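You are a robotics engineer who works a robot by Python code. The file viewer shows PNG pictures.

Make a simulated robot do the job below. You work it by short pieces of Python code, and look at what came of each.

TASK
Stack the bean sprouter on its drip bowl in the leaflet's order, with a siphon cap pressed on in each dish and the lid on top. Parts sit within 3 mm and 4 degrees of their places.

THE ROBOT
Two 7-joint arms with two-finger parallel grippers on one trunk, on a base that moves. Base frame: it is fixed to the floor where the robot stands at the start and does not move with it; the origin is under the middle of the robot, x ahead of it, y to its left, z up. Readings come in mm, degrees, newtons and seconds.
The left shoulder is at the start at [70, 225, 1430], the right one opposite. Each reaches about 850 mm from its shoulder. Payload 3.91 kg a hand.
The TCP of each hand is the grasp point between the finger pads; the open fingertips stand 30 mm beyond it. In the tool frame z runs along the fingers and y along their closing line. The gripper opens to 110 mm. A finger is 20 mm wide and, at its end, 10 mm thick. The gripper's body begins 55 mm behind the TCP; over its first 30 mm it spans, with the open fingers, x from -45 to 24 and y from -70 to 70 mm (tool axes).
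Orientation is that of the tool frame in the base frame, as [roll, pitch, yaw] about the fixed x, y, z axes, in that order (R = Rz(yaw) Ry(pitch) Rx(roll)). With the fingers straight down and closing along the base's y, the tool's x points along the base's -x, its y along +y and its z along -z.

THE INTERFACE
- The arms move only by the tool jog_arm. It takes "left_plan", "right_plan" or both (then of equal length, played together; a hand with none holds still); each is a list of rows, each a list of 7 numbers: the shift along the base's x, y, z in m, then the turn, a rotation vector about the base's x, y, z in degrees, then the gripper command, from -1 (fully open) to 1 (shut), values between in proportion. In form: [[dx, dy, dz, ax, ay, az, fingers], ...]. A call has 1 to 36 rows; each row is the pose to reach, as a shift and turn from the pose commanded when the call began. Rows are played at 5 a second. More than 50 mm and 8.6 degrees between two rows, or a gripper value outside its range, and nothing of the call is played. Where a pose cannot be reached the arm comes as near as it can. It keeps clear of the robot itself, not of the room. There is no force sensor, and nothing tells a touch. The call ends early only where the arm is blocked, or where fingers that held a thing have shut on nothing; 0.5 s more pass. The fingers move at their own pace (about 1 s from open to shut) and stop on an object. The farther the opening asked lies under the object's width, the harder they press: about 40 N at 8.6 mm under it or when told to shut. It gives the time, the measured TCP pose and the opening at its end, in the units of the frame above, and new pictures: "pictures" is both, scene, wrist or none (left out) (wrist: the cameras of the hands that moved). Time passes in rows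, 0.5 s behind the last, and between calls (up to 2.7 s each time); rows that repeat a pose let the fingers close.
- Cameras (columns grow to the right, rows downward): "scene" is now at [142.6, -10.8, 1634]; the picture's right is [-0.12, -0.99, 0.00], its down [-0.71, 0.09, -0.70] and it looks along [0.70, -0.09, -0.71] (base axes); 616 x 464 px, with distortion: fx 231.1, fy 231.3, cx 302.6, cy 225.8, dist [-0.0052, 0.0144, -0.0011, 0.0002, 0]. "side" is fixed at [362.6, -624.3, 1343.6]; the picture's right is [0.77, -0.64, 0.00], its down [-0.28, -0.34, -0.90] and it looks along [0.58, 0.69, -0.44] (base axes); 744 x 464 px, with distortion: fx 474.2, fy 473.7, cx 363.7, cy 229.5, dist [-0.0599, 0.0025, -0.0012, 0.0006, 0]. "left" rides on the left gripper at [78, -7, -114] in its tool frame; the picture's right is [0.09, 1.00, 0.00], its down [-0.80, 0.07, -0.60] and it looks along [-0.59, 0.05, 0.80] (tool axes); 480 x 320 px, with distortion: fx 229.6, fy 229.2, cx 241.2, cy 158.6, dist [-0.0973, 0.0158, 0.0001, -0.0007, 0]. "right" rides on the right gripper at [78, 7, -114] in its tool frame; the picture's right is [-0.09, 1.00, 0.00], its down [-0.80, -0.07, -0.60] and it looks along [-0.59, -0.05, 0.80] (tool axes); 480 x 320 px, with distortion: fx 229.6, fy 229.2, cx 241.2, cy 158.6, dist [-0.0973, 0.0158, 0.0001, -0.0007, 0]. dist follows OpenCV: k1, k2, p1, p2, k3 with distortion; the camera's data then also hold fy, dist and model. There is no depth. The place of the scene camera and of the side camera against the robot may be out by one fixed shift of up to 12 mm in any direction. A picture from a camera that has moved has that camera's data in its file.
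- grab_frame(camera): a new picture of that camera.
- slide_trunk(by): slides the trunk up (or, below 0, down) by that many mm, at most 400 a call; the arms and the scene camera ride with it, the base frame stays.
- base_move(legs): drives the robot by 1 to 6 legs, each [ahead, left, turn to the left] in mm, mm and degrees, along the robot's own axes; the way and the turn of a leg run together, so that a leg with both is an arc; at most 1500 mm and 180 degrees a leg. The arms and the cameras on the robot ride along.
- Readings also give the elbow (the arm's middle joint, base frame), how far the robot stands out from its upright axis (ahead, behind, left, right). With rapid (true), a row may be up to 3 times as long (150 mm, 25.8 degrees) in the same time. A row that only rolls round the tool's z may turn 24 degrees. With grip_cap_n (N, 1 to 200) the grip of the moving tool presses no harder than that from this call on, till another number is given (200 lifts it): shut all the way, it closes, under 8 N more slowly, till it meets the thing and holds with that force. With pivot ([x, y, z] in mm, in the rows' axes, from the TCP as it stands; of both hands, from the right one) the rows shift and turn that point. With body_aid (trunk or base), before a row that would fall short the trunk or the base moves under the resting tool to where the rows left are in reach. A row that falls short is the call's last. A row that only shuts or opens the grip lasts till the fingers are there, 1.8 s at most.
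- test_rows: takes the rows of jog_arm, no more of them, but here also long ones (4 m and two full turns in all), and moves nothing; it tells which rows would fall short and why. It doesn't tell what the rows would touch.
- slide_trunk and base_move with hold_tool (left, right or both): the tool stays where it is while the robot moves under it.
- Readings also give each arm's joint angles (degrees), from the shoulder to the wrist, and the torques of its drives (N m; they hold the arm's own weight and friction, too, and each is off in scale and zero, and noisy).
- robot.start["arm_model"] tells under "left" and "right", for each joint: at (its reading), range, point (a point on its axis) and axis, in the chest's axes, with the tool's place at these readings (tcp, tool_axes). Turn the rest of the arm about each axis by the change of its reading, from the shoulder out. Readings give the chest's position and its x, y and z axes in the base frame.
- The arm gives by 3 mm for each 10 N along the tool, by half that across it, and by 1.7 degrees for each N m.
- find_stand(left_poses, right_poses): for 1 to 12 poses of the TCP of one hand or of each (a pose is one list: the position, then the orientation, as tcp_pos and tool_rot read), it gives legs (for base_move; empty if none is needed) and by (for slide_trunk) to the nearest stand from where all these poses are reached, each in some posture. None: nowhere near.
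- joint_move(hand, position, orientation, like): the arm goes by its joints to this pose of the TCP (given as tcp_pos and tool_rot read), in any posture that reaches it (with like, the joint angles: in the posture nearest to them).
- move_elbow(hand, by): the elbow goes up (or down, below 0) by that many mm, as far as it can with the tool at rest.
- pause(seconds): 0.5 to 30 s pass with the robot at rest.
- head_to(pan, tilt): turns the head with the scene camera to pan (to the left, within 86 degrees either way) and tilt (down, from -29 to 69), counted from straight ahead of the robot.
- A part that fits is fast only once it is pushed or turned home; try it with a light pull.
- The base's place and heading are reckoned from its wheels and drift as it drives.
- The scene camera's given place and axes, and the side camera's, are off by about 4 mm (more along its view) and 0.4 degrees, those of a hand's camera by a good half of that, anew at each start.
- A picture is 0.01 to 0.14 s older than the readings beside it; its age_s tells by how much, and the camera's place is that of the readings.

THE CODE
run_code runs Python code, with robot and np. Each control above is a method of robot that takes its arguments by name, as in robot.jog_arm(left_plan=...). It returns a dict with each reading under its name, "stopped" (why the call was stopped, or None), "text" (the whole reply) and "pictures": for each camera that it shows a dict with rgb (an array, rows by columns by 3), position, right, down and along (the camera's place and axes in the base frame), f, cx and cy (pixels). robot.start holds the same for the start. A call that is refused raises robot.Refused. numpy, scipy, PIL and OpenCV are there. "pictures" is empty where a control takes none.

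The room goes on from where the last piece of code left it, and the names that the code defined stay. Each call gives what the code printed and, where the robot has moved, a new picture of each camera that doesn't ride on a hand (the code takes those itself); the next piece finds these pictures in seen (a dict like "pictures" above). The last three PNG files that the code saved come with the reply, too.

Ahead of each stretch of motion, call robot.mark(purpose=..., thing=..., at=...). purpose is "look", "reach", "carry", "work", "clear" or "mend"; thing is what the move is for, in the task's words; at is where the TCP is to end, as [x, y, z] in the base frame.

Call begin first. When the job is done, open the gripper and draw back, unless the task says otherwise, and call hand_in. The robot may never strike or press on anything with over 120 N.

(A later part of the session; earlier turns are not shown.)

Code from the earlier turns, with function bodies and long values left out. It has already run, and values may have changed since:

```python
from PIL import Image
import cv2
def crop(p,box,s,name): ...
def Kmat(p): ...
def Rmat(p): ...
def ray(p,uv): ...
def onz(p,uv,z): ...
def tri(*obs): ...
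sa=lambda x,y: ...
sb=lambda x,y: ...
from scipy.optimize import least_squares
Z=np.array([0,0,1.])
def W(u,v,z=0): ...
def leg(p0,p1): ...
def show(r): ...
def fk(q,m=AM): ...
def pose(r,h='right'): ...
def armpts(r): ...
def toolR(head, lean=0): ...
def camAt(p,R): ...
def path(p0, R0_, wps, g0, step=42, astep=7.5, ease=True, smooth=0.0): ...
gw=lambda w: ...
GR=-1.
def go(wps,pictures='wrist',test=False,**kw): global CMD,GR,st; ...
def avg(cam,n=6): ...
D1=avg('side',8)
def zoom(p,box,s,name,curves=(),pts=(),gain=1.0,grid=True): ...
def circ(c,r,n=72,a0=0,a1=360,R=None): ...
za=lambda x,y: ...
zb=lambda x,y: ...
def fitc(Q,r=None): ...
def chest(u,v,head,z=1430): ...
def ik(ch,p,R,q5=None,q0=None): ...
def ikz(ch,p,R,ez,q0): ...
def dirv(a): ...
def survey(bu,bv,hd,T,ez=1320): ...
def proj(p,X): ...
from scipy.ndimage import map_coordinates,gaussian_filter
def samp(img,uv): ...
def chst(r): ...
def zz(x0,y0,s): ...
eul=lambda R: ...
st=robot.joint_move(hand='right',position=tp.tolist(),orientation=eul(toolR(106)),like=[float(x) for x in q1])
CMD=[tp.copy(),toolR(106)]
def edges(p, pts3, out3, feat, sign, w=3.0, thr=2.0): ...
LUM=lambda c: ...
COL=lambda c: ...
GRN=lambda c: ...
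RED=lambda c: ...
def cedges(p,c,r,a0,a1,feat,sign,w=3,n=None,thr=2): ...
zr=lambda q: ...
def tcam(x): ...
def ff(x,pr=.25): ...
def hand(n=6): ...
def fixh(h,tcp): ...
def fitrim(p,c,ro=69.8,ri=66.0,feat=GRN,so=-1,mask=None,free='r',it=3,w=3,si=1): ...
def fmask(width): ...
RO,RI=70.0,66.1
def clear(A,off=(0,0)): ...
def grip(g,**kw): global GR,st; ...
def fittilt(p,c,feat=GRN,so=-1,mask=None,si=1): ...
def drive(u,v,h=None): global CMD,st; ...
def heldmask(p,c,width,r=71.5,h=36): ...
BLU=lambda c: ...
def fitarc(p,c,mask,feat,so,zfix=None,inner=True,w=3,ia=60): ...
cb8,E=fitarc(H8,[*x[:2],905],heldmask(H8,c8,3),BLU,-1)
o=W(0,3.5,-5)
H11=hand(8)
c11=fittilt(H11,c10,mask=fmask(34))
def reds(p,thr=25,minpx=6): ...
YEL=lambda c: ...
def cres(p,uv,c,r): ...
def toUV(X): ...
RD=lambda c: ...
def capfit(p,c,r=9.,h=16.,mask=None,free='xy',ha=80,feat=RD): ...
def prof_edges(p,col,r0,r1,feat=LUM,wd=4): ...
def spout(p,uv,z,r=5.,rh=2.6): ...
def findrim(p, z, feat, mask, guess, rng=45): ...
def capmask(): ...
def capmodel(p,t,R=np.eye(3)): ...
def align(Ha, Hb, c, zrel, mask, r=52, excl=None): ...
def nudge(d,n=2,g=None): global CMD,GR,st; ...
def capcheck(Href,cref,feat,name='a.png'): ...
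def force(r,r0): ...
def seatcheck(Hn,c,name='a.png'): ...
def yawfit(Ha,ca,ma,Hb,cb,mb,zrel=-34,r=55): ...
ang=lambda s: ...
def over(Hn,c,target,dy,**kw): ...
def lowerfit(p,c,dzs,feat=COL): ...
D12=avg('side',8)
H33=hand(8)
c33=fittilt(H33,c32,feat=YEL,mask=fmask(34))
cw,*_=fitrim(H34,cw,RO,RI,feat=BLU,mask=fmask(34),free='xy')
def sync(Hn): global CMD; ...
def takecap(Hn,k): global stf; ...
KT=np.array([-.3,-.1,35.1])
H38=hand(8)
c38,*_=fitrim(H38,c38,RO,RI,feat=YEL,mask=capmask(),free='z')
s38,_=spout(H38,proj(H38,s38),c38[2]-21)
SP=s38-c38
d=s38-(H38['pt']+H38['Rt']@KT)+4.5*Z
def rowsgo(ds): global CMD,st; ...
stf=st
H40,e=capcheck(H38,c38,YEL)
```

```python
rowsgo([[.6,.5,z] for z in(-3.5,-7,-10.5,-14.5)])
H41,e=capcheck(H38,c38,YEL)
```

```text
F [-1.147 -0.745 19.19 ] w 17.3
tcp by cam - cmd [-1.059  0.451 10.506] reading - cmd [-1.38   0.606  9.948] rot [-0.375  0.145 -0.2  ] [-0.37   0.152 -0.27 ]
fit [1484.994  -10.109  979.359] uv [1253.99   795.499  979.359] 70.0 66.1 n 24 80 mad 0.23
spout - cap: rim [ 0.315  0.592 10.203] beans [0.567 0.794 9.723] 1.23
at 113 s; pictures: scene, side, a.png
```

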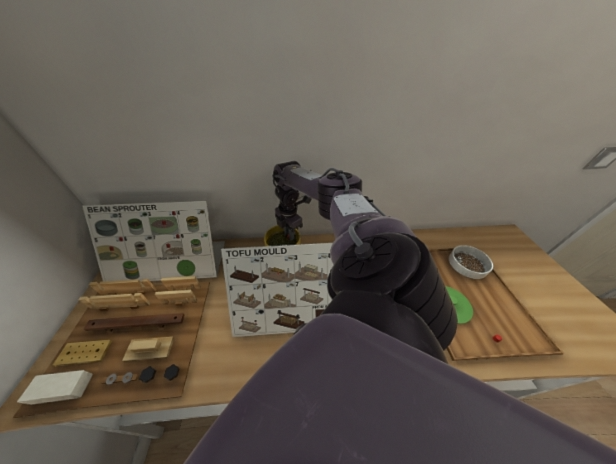

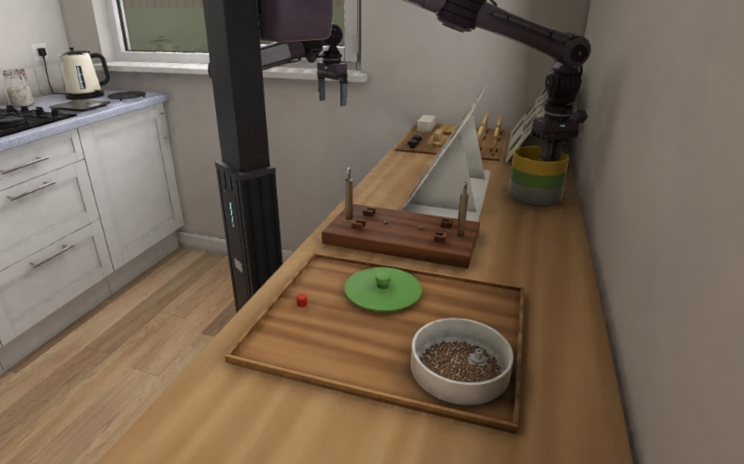

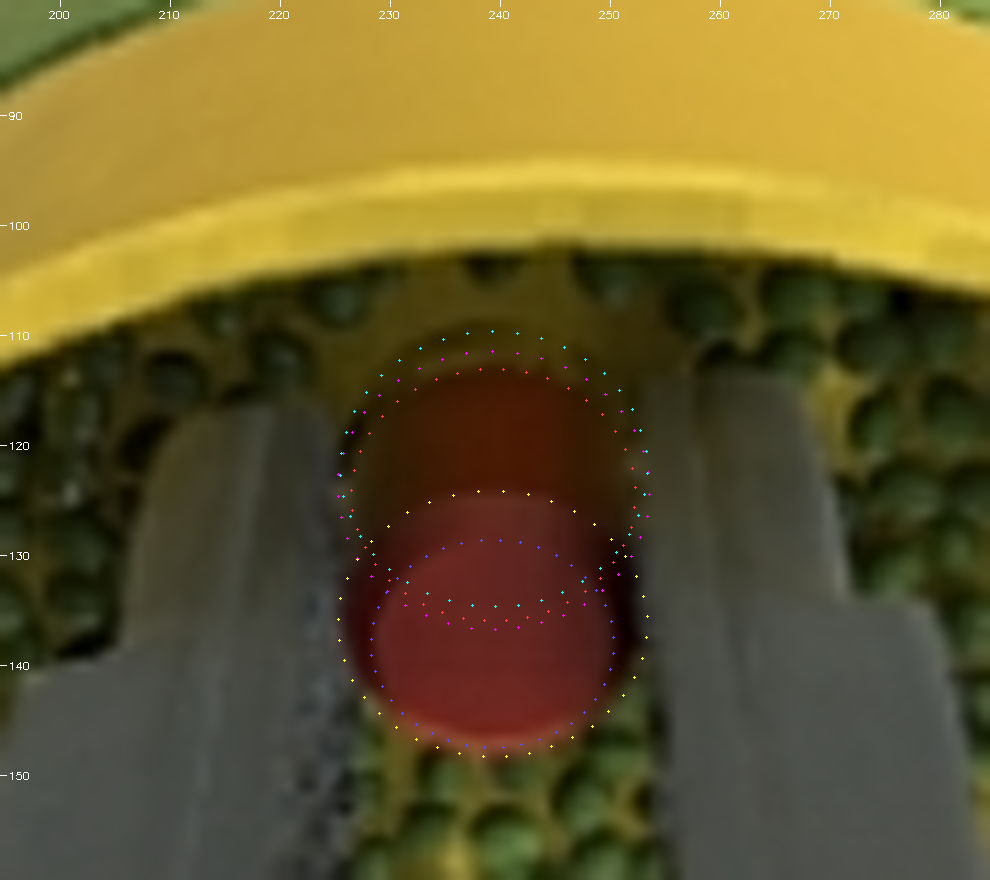

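```python
rowsgo([[0,0,z] for z in(4,8,11.2)])
H42,e=capcheck(H38,c38,YEL)
print('hand vs dish since last',align(H41,H42,c38,-34,capmask(),excl=c38+SP)[0]-(H42['pt']-H41['pt']),'hand rose',H42['pt']-H41['pt'],H42['tcp'][0]-H41['tcp'][0])
D13=avg('side',8);Image.fromarray(np.hstack([zoom(D12,(500,130,580,215),9,None,gain=1.6),zoom(D13,(500,130,580,215),9,None,gain=1.6)])).save('b.png')
```

```text
F [-0.209 -0.036 -1.73 ] w 17.3
tcp by cam - cmd [-0.822  0.78   2.138] reading - cmd [ 0.02   0.806 -0.052] rot [-0.338  0.327  0.048] [-0.388  0.374  0.029]
fit [1485.141   -9.382  982.13 ] uv [1254.499  794.961  982.13 ] 70.0 66.1 n 24 79 mad 0.19
spout - cap: rim [ 0.337  0.967 10.142] beans [0.569 1.043 9.05 ] 1.31
hand vs dish since last [-0.209  0.173 -0.531] hand rose [0.237 0.329 2.832] [1.4 0.2 1.2]
at 114 s; pictures: scene, side, a.png, b.png
```

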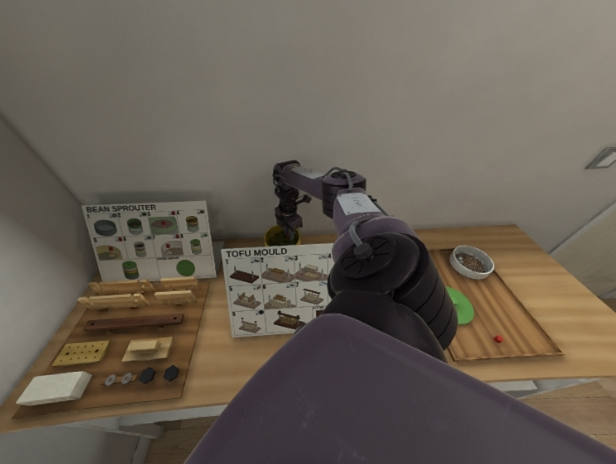

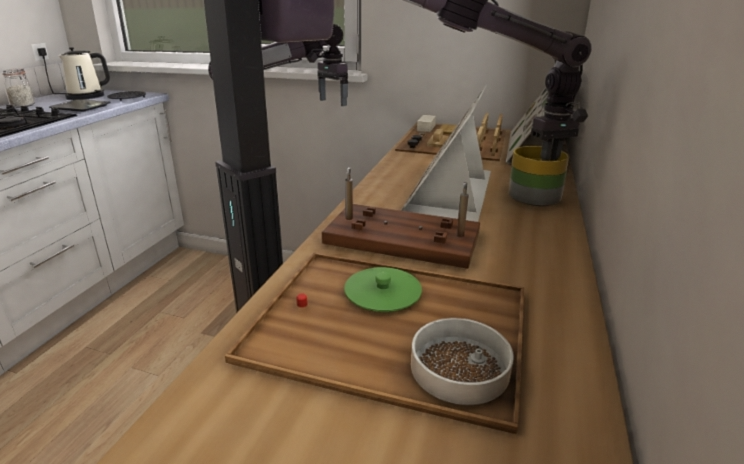

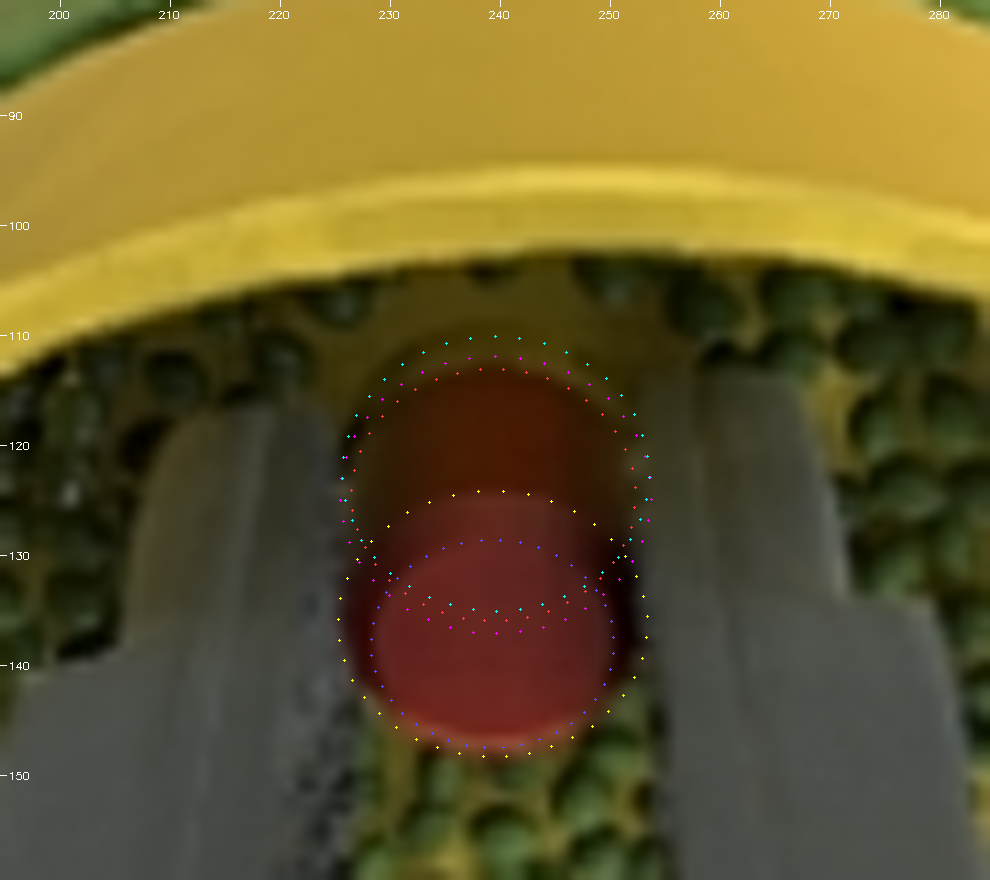

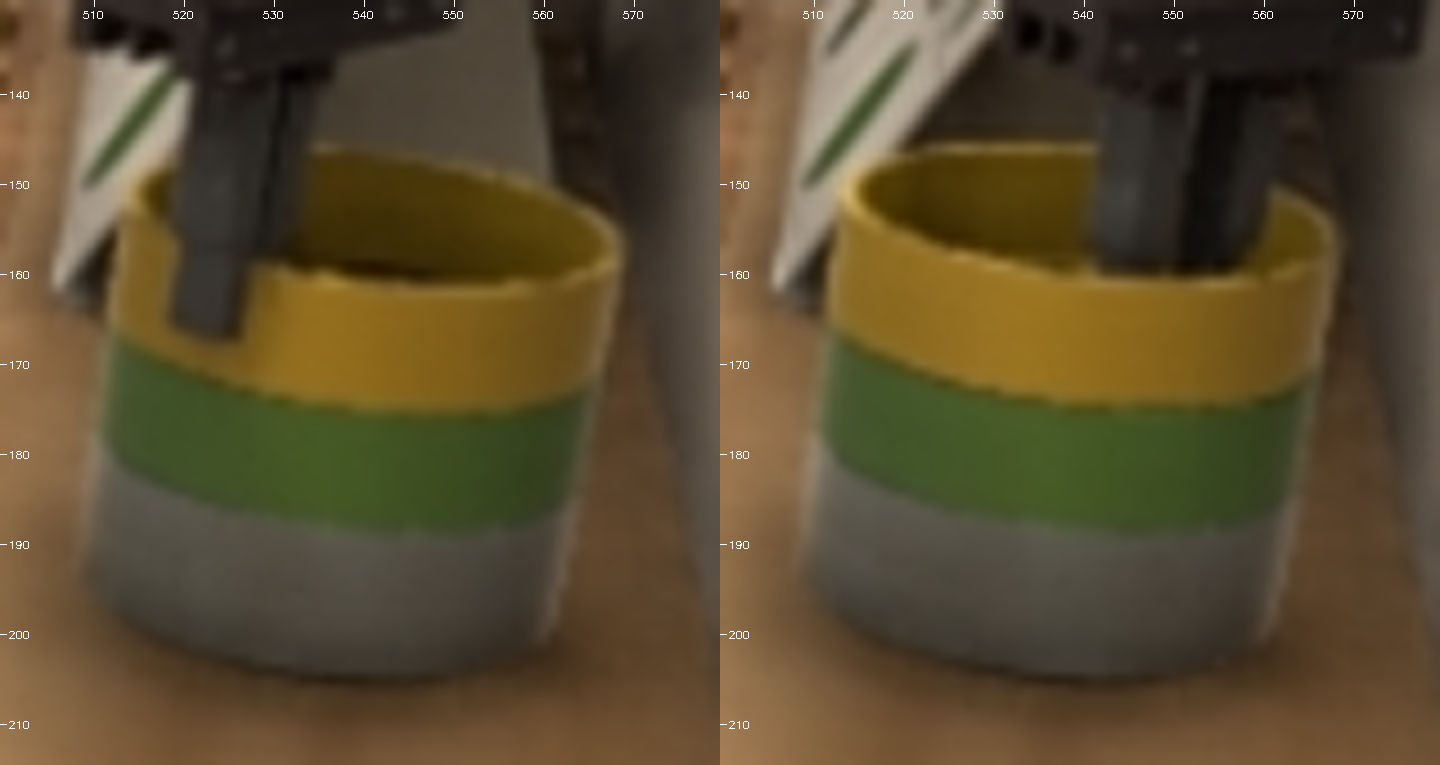

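```python
rowsgo([[0,0,-1.8],[0,0,-3.5]])
robot.mark(purpose='clear',thing='siphon cap',at=(CMD[0]+W(0,-52,56)).tolist())
grip(gw(25))
go([(CMD[0]+[0,0,34],CMD[1],gw(25)),(CMD[0]+W(0,-52,56),CMD[1],gw(25))],step=24,smooth=.5);show(st)
H43=hand(8);c43=fittilt(H43,c38,feat=YEL,mask=fmask(25));lowerfit(H43,c43,[-36,-72,-118])
def seatcheck(Hn,c,name='a.png'):
    s=c+SP-12*Z;k,r_,h_=capfit(Hn,s,free='xy',ha=70,mask=fmask(25));print('cap - seat',k-s)
    u0=proj(Hn,s).astype(int)
    zoom(Hn,(u0[0]-70,max(0,u0[1]-60),u0[0]+70,u0[1]+50),8,name,[circ(s,10,40),circ(s,9,40),circ(s+16*Z,9,40),circ(s+18*Z,7,40)],gain=1.3)
seatcheck(H43,c43)
```

```text
F [0.1   0.176 3.174] w 17.3
width 25.4 None
stopped None
time_s 116.9
right_tcp_pos [1445.6, 0.5, 1036.7]
right_tool_rot [179.8, -0.3, -112.2]
right_gripper_width 25.4
right_joint angles [44.8, 76.0, -56.7, 68.4, -76.2, -5.5, 10.1]
right_joint torques [11.19, 10.22, 7.52, 0.69, -0.21, -0.02, -0.03]
right_elbow [1174.6, 64.7, 1371.9]
robot x, y, heading [1039.7, 586.5, -0.7]
chest position [1044.0, 579.8, 1429.3]
tcp uv [1226.203  765.627 1036.7  ] base uv [1192.513   53.577    0.   ]
tcp by cam - cmd [-0.487  1.304  1.058] reading - cmd [-0.224  1.308  0.248] rot [-0.17   0.295 -0.13 ] [-0.202  0.298 -0.071]
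fit [1485.579   -9.539  979.944] uv [1254.788  795.326  979.944] 70.0 66.1 n 81 78 mad 0.11
  with tilt [ 0.088 -0.052 -0.23   0.284 -0.198] mad 0.1 in tool [ -6.227 -41.254  57.388]
 lower edge -36 [1485.961   -9.64   979.944] 49 0.04
 lower edge -72 [1481.543   -4.562  979.944] 35 0.56
 lower edge -118 [1485.638  -11.479  979.944] 50 0.05
cap [1472.95   -43.212  946.944] uv [1226.234  817.19   946.944] r 9.0 h 16.0 29 30 mad 0.18 tool [ 29.565 -42.442  90.552]
cap - seat [-0.389  0.071  0.   ]
at 117 s; pictures: scene, side, a.png
```

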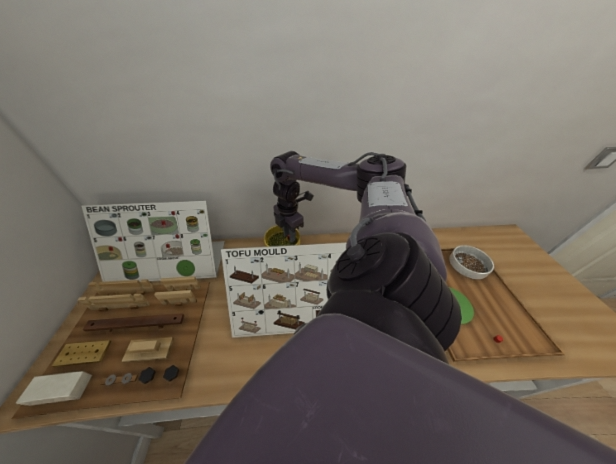

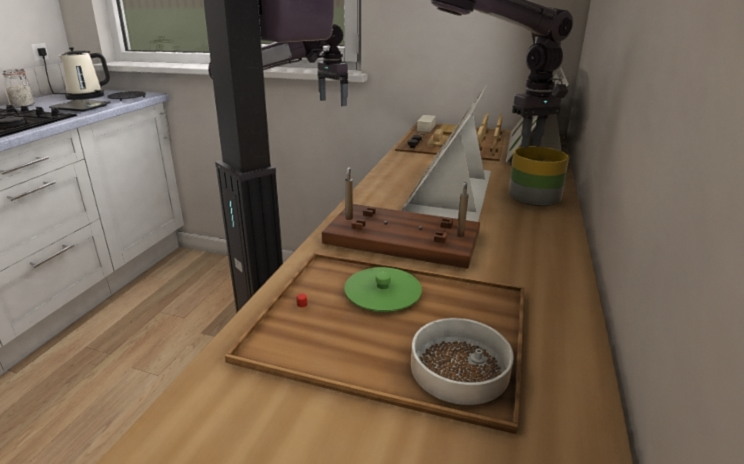

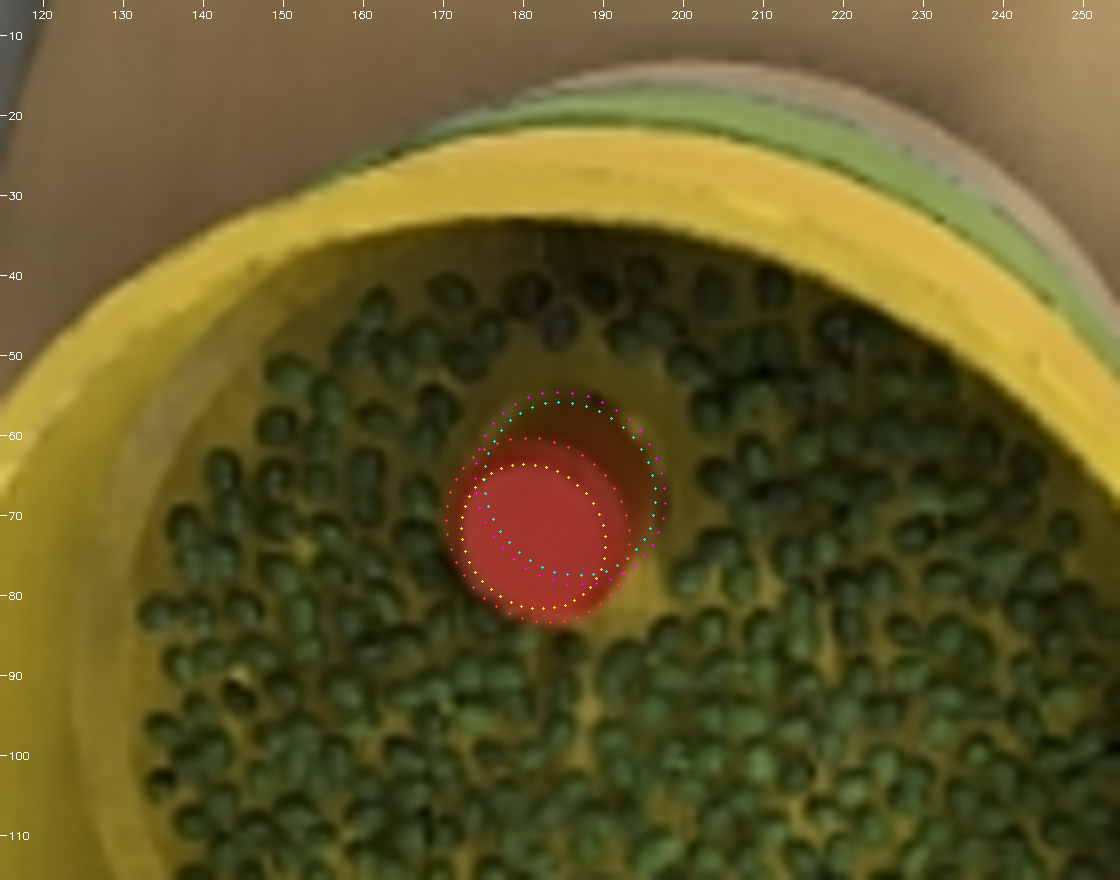

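```python
def stackfit(p,c,levels,ha=40):
    out=[]
    for dz,feat,sg in levels:
        cc=np.array(c,float)+dz*Z
        for w in(3,2,1.5):
            d=p['position']-cc;ac=np.degrees(np.arctan2(d[1],d[0]));e=cedges(p,cc,RO,ac-ha,ac+ha,feat,sg,w,n=60,thr=1)
            f=least_squares(lambda x:cres(p,e,cc+[*x,0],RO),np.zeros(2),loss='cauchy',f_scale=.2);cc=cc+[*f.x,0]
        print('   edge',dz,(cc-c)[:2],'uv',toUV(cc-c)[:2],len(e),np.median(np.abs(f.fun)).round(2))
for n,Hh,cc in(('H33',H33,c33),('H38',H38,c38),('H43',H43,c43)):
    print(n);stackfit(Hh,cc,[(-36,GRN,1),(-72,GRN,-1),(-118,LUM,-1)],30)
print('H11');stackfit(H11,c11,[(-36,GRN,-1),(-82,LUM,-1)],30)
D14=avg('side',16)
def sidev(p,c,z0,z1,featL=COL,featR=COL):
    d=(c-p['position'])*[1,1,0];d/=np.linalg.norm(d);n=np.cross(d,Z);s=np.arange(-8,8.01,.1);r=[]
    for sg,ft in((-1,featL),(1,featR)):
        pr=np.mean([samp(p['rgbf'],proj(p,np.r_[c[:2],z]+(sg*70+s)[:,None]*n)) for z in np.linspace(z0,z1,30)],0)
        g=np.linalg.norm(np.gradient(gaussian_filter(pr,(8,0),mode='nearest'),axis=0),axis=1);r.append(round(s[np.argmax(g)],2))
    return r,round(np.mean(r),2)
cS=cb8+o
for n,z0,z1 in(('bowl',865,897),('green',908,934),('yellow',944,970)): print(n,sidev(D14,cS,z0,z1),sidev(D12,cS,z0,z1),sidev(D1,cS,z0,z1) if n=='bowl' else '')
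def unwrap(p,c,name,z1=1060):
    d=(c-p['position'])*[1,1,0];d/=np.linalg.norm(d);n=np.cross(d,Z);a,z=np.meshgrid(np.arange(-90,90,.25),np.arange(z1,825,-.25))
    uv=proj(p,(np.r_[c[:2],0]+a[...,None]*n+z[...,None]*Z).reshape(-1,3)).reshape(*a.shape,2).astype(np.float32)
    im=np.clip(cv2.remap(p['rgbf'],uv[...,0],uv[...,1],cv2.INTER_CUBIC)*1.6,0,255).astype(np.uint8);im[::8,80]=(0,255,255);im[::8,640]=(0,255,255)
    if name: Image.fromarray(im).save(name)
    return im
Image.fromarray(np.hstack([unwrap(D12,cS,None),unwrap(D14,cS,None)])).save('a.png')
```

```text
H33
   edge -36 [ 0.164 -0.108] uv [0.082 0.178] 60 0.04
   edge -72 [ 0.6   -0.861] uv [0.052 1.048] 60 0.07
   edge -118 [ 0.633 -0.828] uv [0.098 1.038] 60 0.02
H38
   edge -36 [ 0.234 -0.101] uv [0.145 0.21 ] 60 0.06
   edge -72 [ 0.561 -0.917] uv [-0.01   1.075] 60 0.06
   edge -118 [ 0.614 -0.833] uv [0.08  1.031] 60 0.06
H43
   edge -36 [ 0.344 -0.066] uv [0.256 0.238] 60 0.05
   edge -72 [-0.026 -1.848] uv [-1.001  1.554] 60 0.07
   edge -118 [ 0.064 -1.944] uv [-0.976  1.683] 60 0.05
H11
   edge -36 [ 0.111 -0.037] uv [0.075 0.09 ] 60 0.04
   edge -82 [ 0.173 -0.014] uv [0.14  0.103] 60 0.04
bowl ([np.float64(2.9), np.float64(-3.8)], np.float64(-0.45)) ([np.float64(2.7), np.float64(-3.9)], np.float64(-0.6)) ([np.float64(3.1), np.float64(-3.4)], np.float64(-0.15))
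green ([np.float64(1.1), np.float64(-4.1)], np.float64(-1.5)) ([np.float64(1.6), np.float64(-3.7)], np.float64(-1.05)) 
yellow ([np.float64(-3.0), np.float64(-0.9)], np.float64(-1.95)) ([np.float64(-2.4), np.float64(-0.0)], np.float64(-1.2))
at 117 s; pictures: a.png
```

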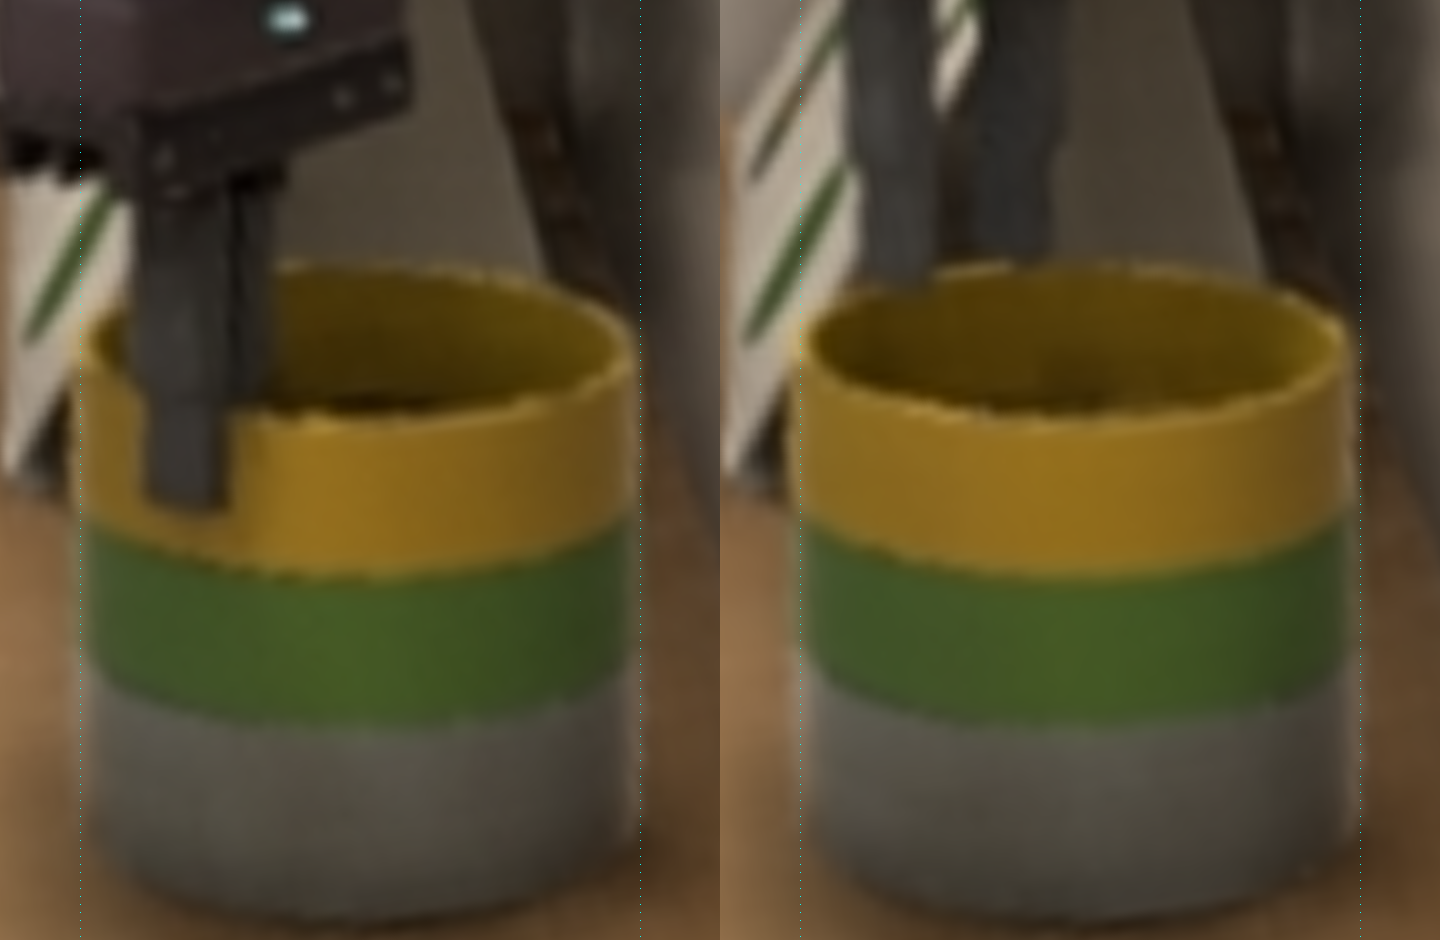

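```python
robot.mark(purpose='reach',thing='white dish',at=W(468,630,913).tolist())
drive(400,48)
H44=hand(6);sync(H44)
cw=findrim(H44,905.6,BLU,fmask(25),cw,30);cw,*_=fitrim(H44,cw,RO,RI,feat=BLU,mask=fmask(25),free='xy')
zoom(H44,(0,0,480,220),3,'a.png',[circ(cw,RO)],gain=1.2)
```

```text
stopped None
time_s 121.6
right_tcp_pos [799.7, -409.6, 1036.8]
right_tool_rot [179.8, -0.2, -111.2]
right_gripper_width 25.4
right_joint angles [44.8, 76.0, -56.7, 68.4, -76.3, -5.4, 10.1]
right_joint torques [11.3, 10.17, 7.38, 0.72, -0.19, -0.19, 0.03]
right_elbow [531.0, -346.2, 1373.2]
robot x, y, heading [385.5, 166.0, 0.4]
chest position [389.0, 160.3, 1428.5]
tcp uv [ 461.129  771.137 1036.8  ] base uv [414.889  63.508   0.   ]
cmd-meas [ 2.137 -2.93  -0.348]
tcp by cam - cmd [-3.408  3.726  1.901] reading - cmd [-2.137  2.93   0.348] rot [ 0.014  0.275 -0.036] [-0.115  0.259 -0.165]
fit [ 795.019 -314.229  905.6  ] uv [507.698 687.777 905.6  ] 70.0 66.1 n 51 80 mad 0.24
at 122 s; pictures: scene, side, a.png
```

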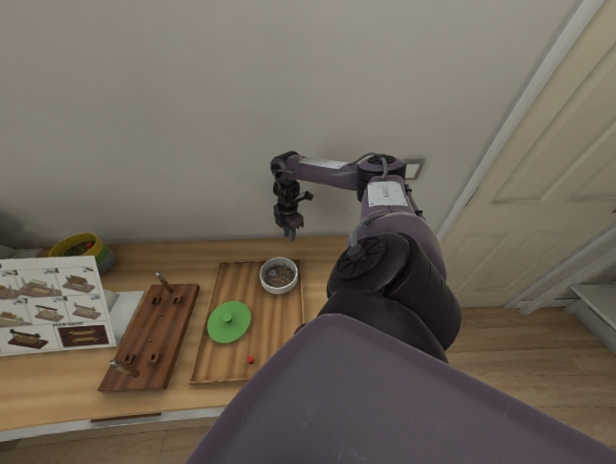

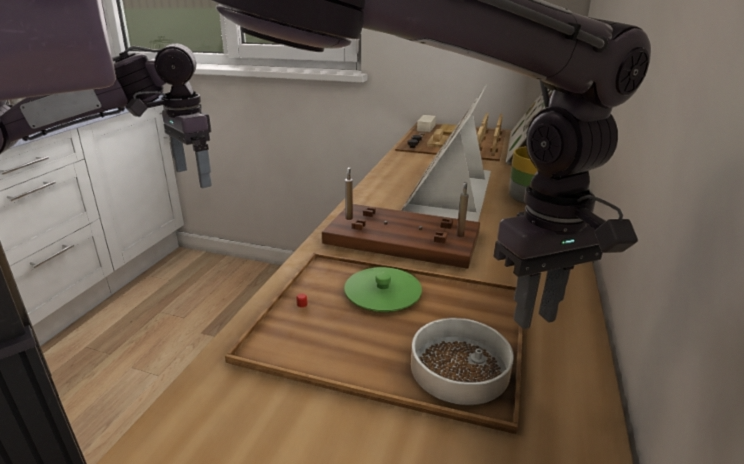

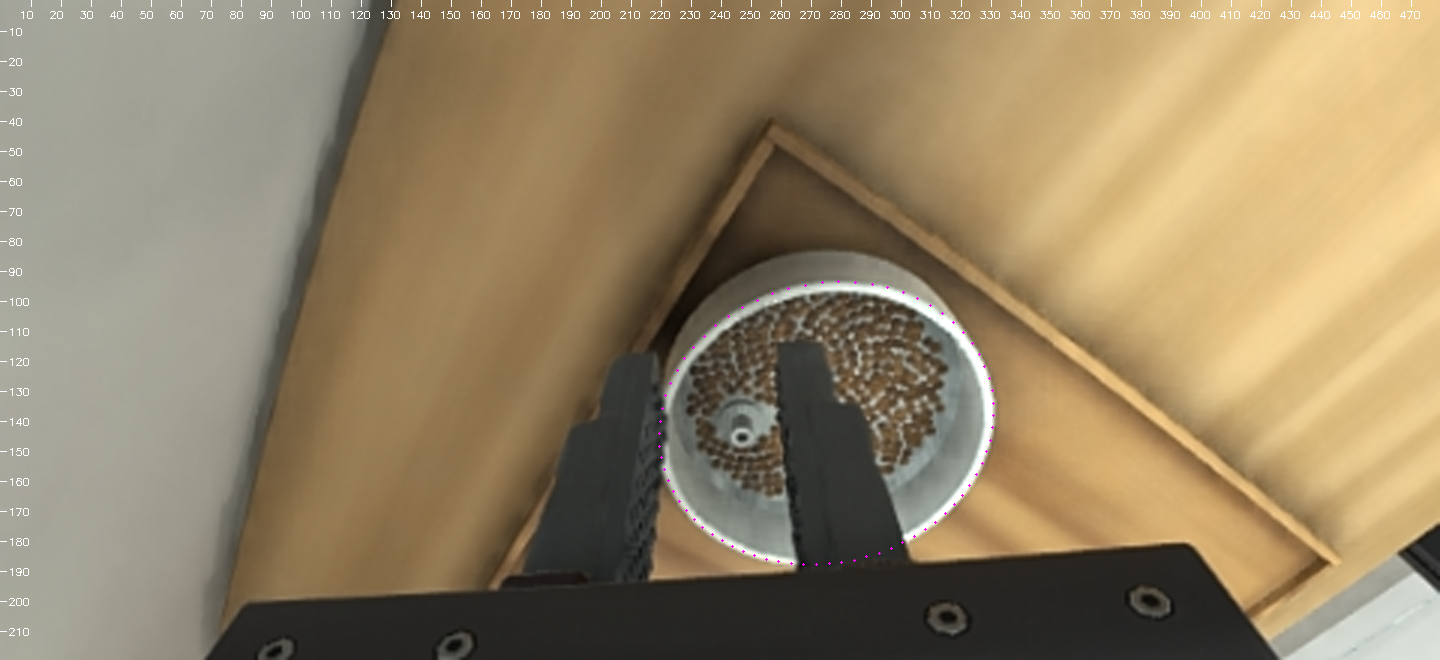

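```python
gp=cw+68.1*dirv(160)+46*Z
go([(gp,toolR(70),gw(25))],step=36);show(st)
H45=hand(8);cw,*_=fitrim(H45,cw,RO,RI,feat=BLU,mask=fmask(25),free='xy',w=4,it=4);cw=fittilt(H45,cw,feat=BLU,mask=fmask(25))
s,_=spout(H45,proj(H45,cw+36*dirv(-8.6)-21*Z),cw[2]-21);s-=cw;print('spout',np.linalg.norm(s[:2]),ang(s))
zoom(H45,(0,0,480,220),3,'a.png',[circ(cw,RO),circ(cw+s,5,20)],gain=1.1)
```

```text
stopped None
time_s 123.9
right_tcp_pos [733.8, -291.6, 950.4]
right_tool_rot [179.7, -0.2, -110.1]
right_gripper_width 25.4
right_joint angles [28.0, 79.9, -61.8, 94.6, -57.7, -11.6, 29.2]
right_joint torques [8.56, 10.46, 7.07, 1.43, -0.21, -0.15, -0.04]
right_elbow [498.8, -351.8, 1372.0]
robot x, y, heading [385.5, 166.0, 0.4]
chest position [388.7, 162.2, 1427.8]
tcp uv [467.773 636.146 950.4  ] base uv [414.889  63.508   0.   ]
tcp by cam - cmd [ 2.021 -0.052  1.382] reading - cmd [ 2.775 -0.663 -1.2  ] rot [-0.129  0.449 -0.231] [-0.085  0.35  -0.101]
fit [ 797.48  -315.128  905.6  ] uv [509.309 689.844 905.6  ] 70.0 66.1 n 88 90 mad 0.38
fit [ 797.177 -314.995  906.633] uv [509.122 689.57  906.633] 70.0 66.1 n 88 90 mad 0.13
  with tilt [ 0.056  0.003 -0.224  0.076 -0.241] mad 0.1 in tool [  0.126 -68.779  45.899]
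spout [ 832.357 -320.641  885.633] 5.01 2.62 36 36 0.04
spout 35.63043236876697 350.8832443380559
at 124 s; pictures: scene, side, a.png
```

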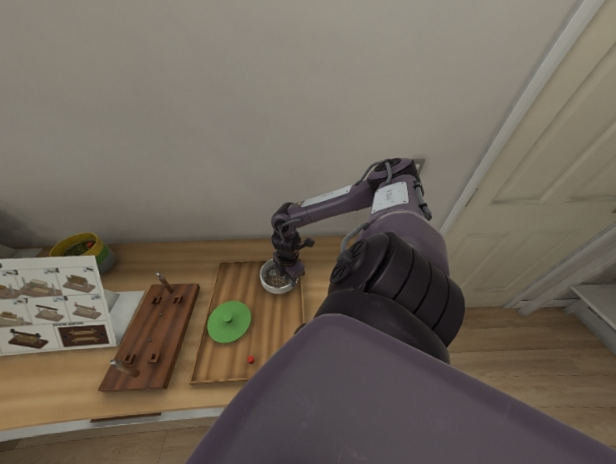

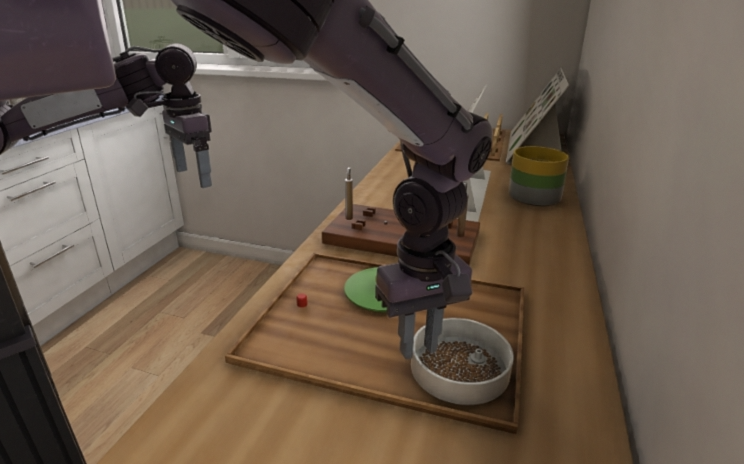

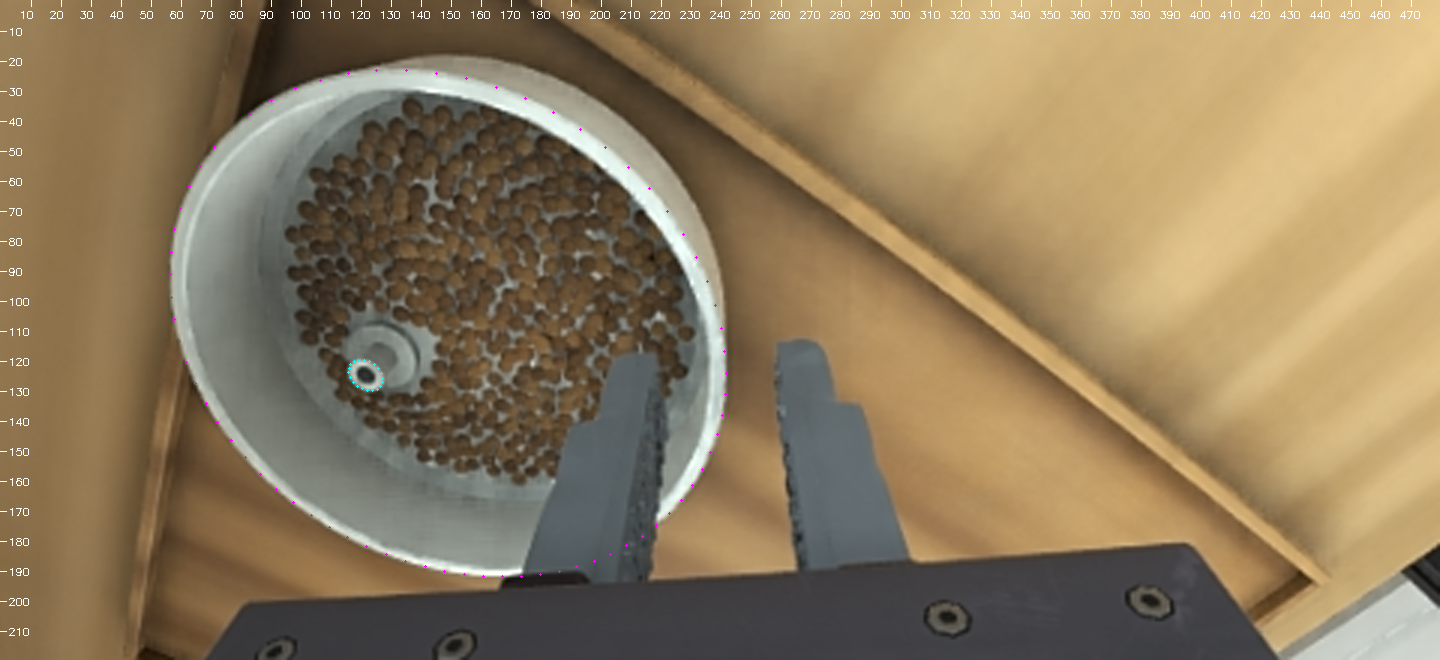

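```python
DT=np.array([-.5,-68.1,8.])
d=cw-(H45['pt']+H45['Rt']@DT)
go([(CMD[0]+d,CMD[1],gw(25))],step=18)
H46=hand(4);c46=fittilt(H46,cw,feat=BLU,mask=fmask(25));e=H46['Rt'].T@(c46-H46['pt'])-DT
assert np.abs(e).max()<3,e
grip(1.)
assert 1.2<st['right_gripper_width']<7
robot.mark(purpose='carry',thing='white dish',at=W(1198,758,1024).tolist())
go([(CMD[0]+[0,0,45],toolR(70),1.),(W(490,757,1055),toolR(89),1.)],step=34,smooth=.6);show(st)
H47=hand();c47=findrim(H47,H47['pt'][2]-8.5,BLU,fmask(3),H47['pt']+H47['Rt']@DT,9);c47=fittilt(H47,c47,feat=BLU,mask=fmask(3))
zoom(H47,(0,0,480,220),3,'a.png',[circ(c47,RO),circ(c47,RI)]);print('clear at B',clear(armpts(st)+[725,0,0]))
```

```text
tcp by cam - cmd [ 1.081 -0.173 -0.036] reading - cmd [ 3.351  0.244 -0.101] rot [-0.142  0.454 -0.064] [-0.051  0.444 -0.101]
fit [ 795.882 -314.582  905.889] uv [508.243 688.534 905.889] 70.0 66.1 n 58 84 mad 0.16
  with tilt [ 0.17  -0.043 -0.203  0.185 -0.273] mad 0.09 in tool [ -0.68  -67.581   7.327]
width 2.3 None
stopped None
time_s 128.2
right_tcp_pos [817.8, -382.6, 1054.8]
right_tool_rot [179.7, -0.3, -90.8]
right_gripper_width 2.0
right_joint angles [46.8, 74.1, -54.4, 71.3, -80.6, -8.5, -5.9]
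right_joint torques [11.33, 10.48, 8.13, 1.18, 0.03, -0.07, -0.04]
right_elbow [539.1, -345.4, 1372.0]
robot x, y, heading [385.5, 166.0, 0.4]
chest position [389.4, 161.2, 1429.6]
tcp uv [ 490.787  757.831 1054.8  ] base uv [414.889  63.508   0.   ]
tcp by cam - cmd [ 1.834  0.244 -0.521] reading - cmd [ 1.108 -0.288 -0.2  ] rot [-0.279  0.309  0.161] [-0.295  0.305  0.199]
fit [ 886.388 -383.001 1045.516] uv [ 548.74   794.517 1045.516] 70.0 66.1 n 46 62 mad 0.1
  with tilt [-0.033 -0.045  0.312  0.301  0.196] mad 0.08 in tool [ -0.104 -67.915   8.602]
clear at B 132.53774337797378
at 128 s; pictures: scene, side, a.png
```

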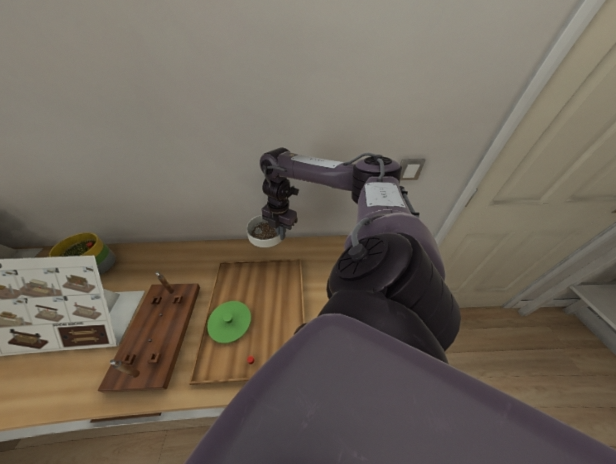

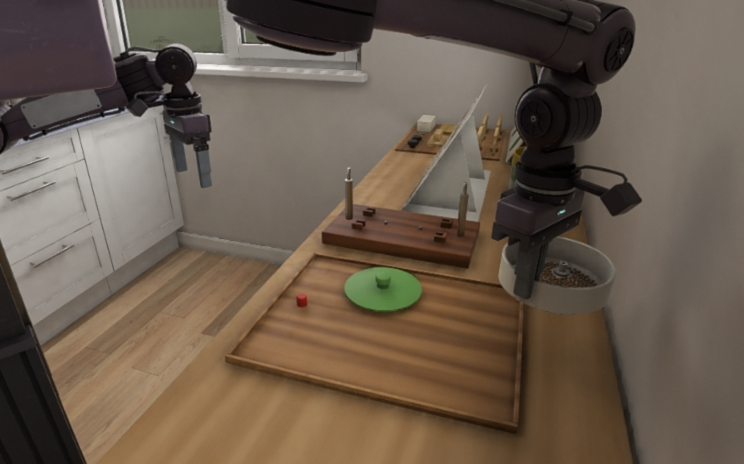

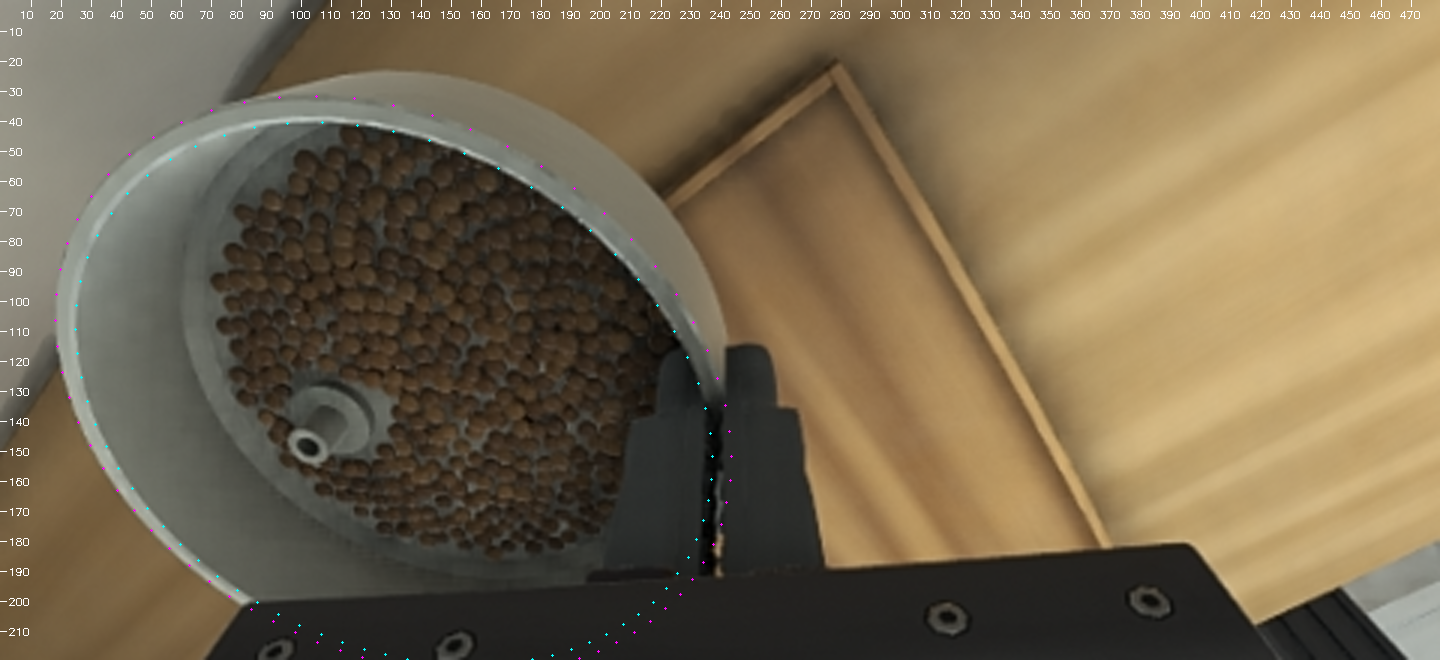

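```python
DT=H47['Rt'].T@(c47-H47['pt'])
drive(1142,60);print('clear',clear(armpts(st)))
H48=hand(8);sync(H48);c48=fittilt(H48,H48['pt']+H48['Rt']@DT,feat=BLU,mask=fmask(3))
m=heldmask(H48,c48,3)
cb=findrim(H48,979.8,YEL,m,W(1255,795),40);cb48,E=fitarc(H48,cb,m,YEL,-1)
print('stack - dish',cb48-c48,toUV(cb48-c48))
zoom(H48,(0,0,300,160),5,'a.png',[circ(c48-36*Z,RO),circ(cb48,RO),circ(cb48,RI)],pts=E[::5],gain=1.2)
D15=avg('side',8);unwrap(D15,cS,'b.png',1090);
```

```text
stopped None
time_s 132.9
right_tcp_pos [1452.3, 23.4, 1054.7]
right_tool_rot [179.6, -0.3, -89.3]
right_gripper_width 2.0
right_joint angles [46.8, 74.1, -54.4, 71.3, -80.6, -8.5, -5.8]
right_joint torques [11.53, 10.56, 8.24, 1.37, 0.02, -0.01, 0.01]
right_elbow [1169.0, 54.5, 1372.5]
robot x, y, heading [1007.8, 558.5, 1.6]
chest position [1010.2, 555.5, 1429.0]
tcp uv [1244.02   749.757 1054.7  ] base uv [1150.623   60.418    0.   ]
cmd-meas [-1.727 -0.869  0.3  ]
clear 124.9624195810635
tcp by cam - cmd [ 1.147  0.652 -0.875] reading - cmd [ 1.727  0.869 -0.3  ] rot [-0.243  0.43   0.212] [-0.304  0.397  0.307]
fit [1519.455   23.921 1045.034] uv [1301.247  784.902 1045.034] 70.0 66.1 n 32 60 mad 0.15
  with tilt [-0.28  -0.09   0.812  0.362  0.451] mad 0.11 in tool [ -0.061 -67.805   8.58 ]
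arc fit [1498.432   -9.706  979.443] uv [1265.599  802.279  979.443] 59 0 mad 0.08
stack - dish [-21.023 -33.627 -65.591] [-35.648  17.377 -65.591]
at 133 s; pictures: scene, side, a.png, b.png
```

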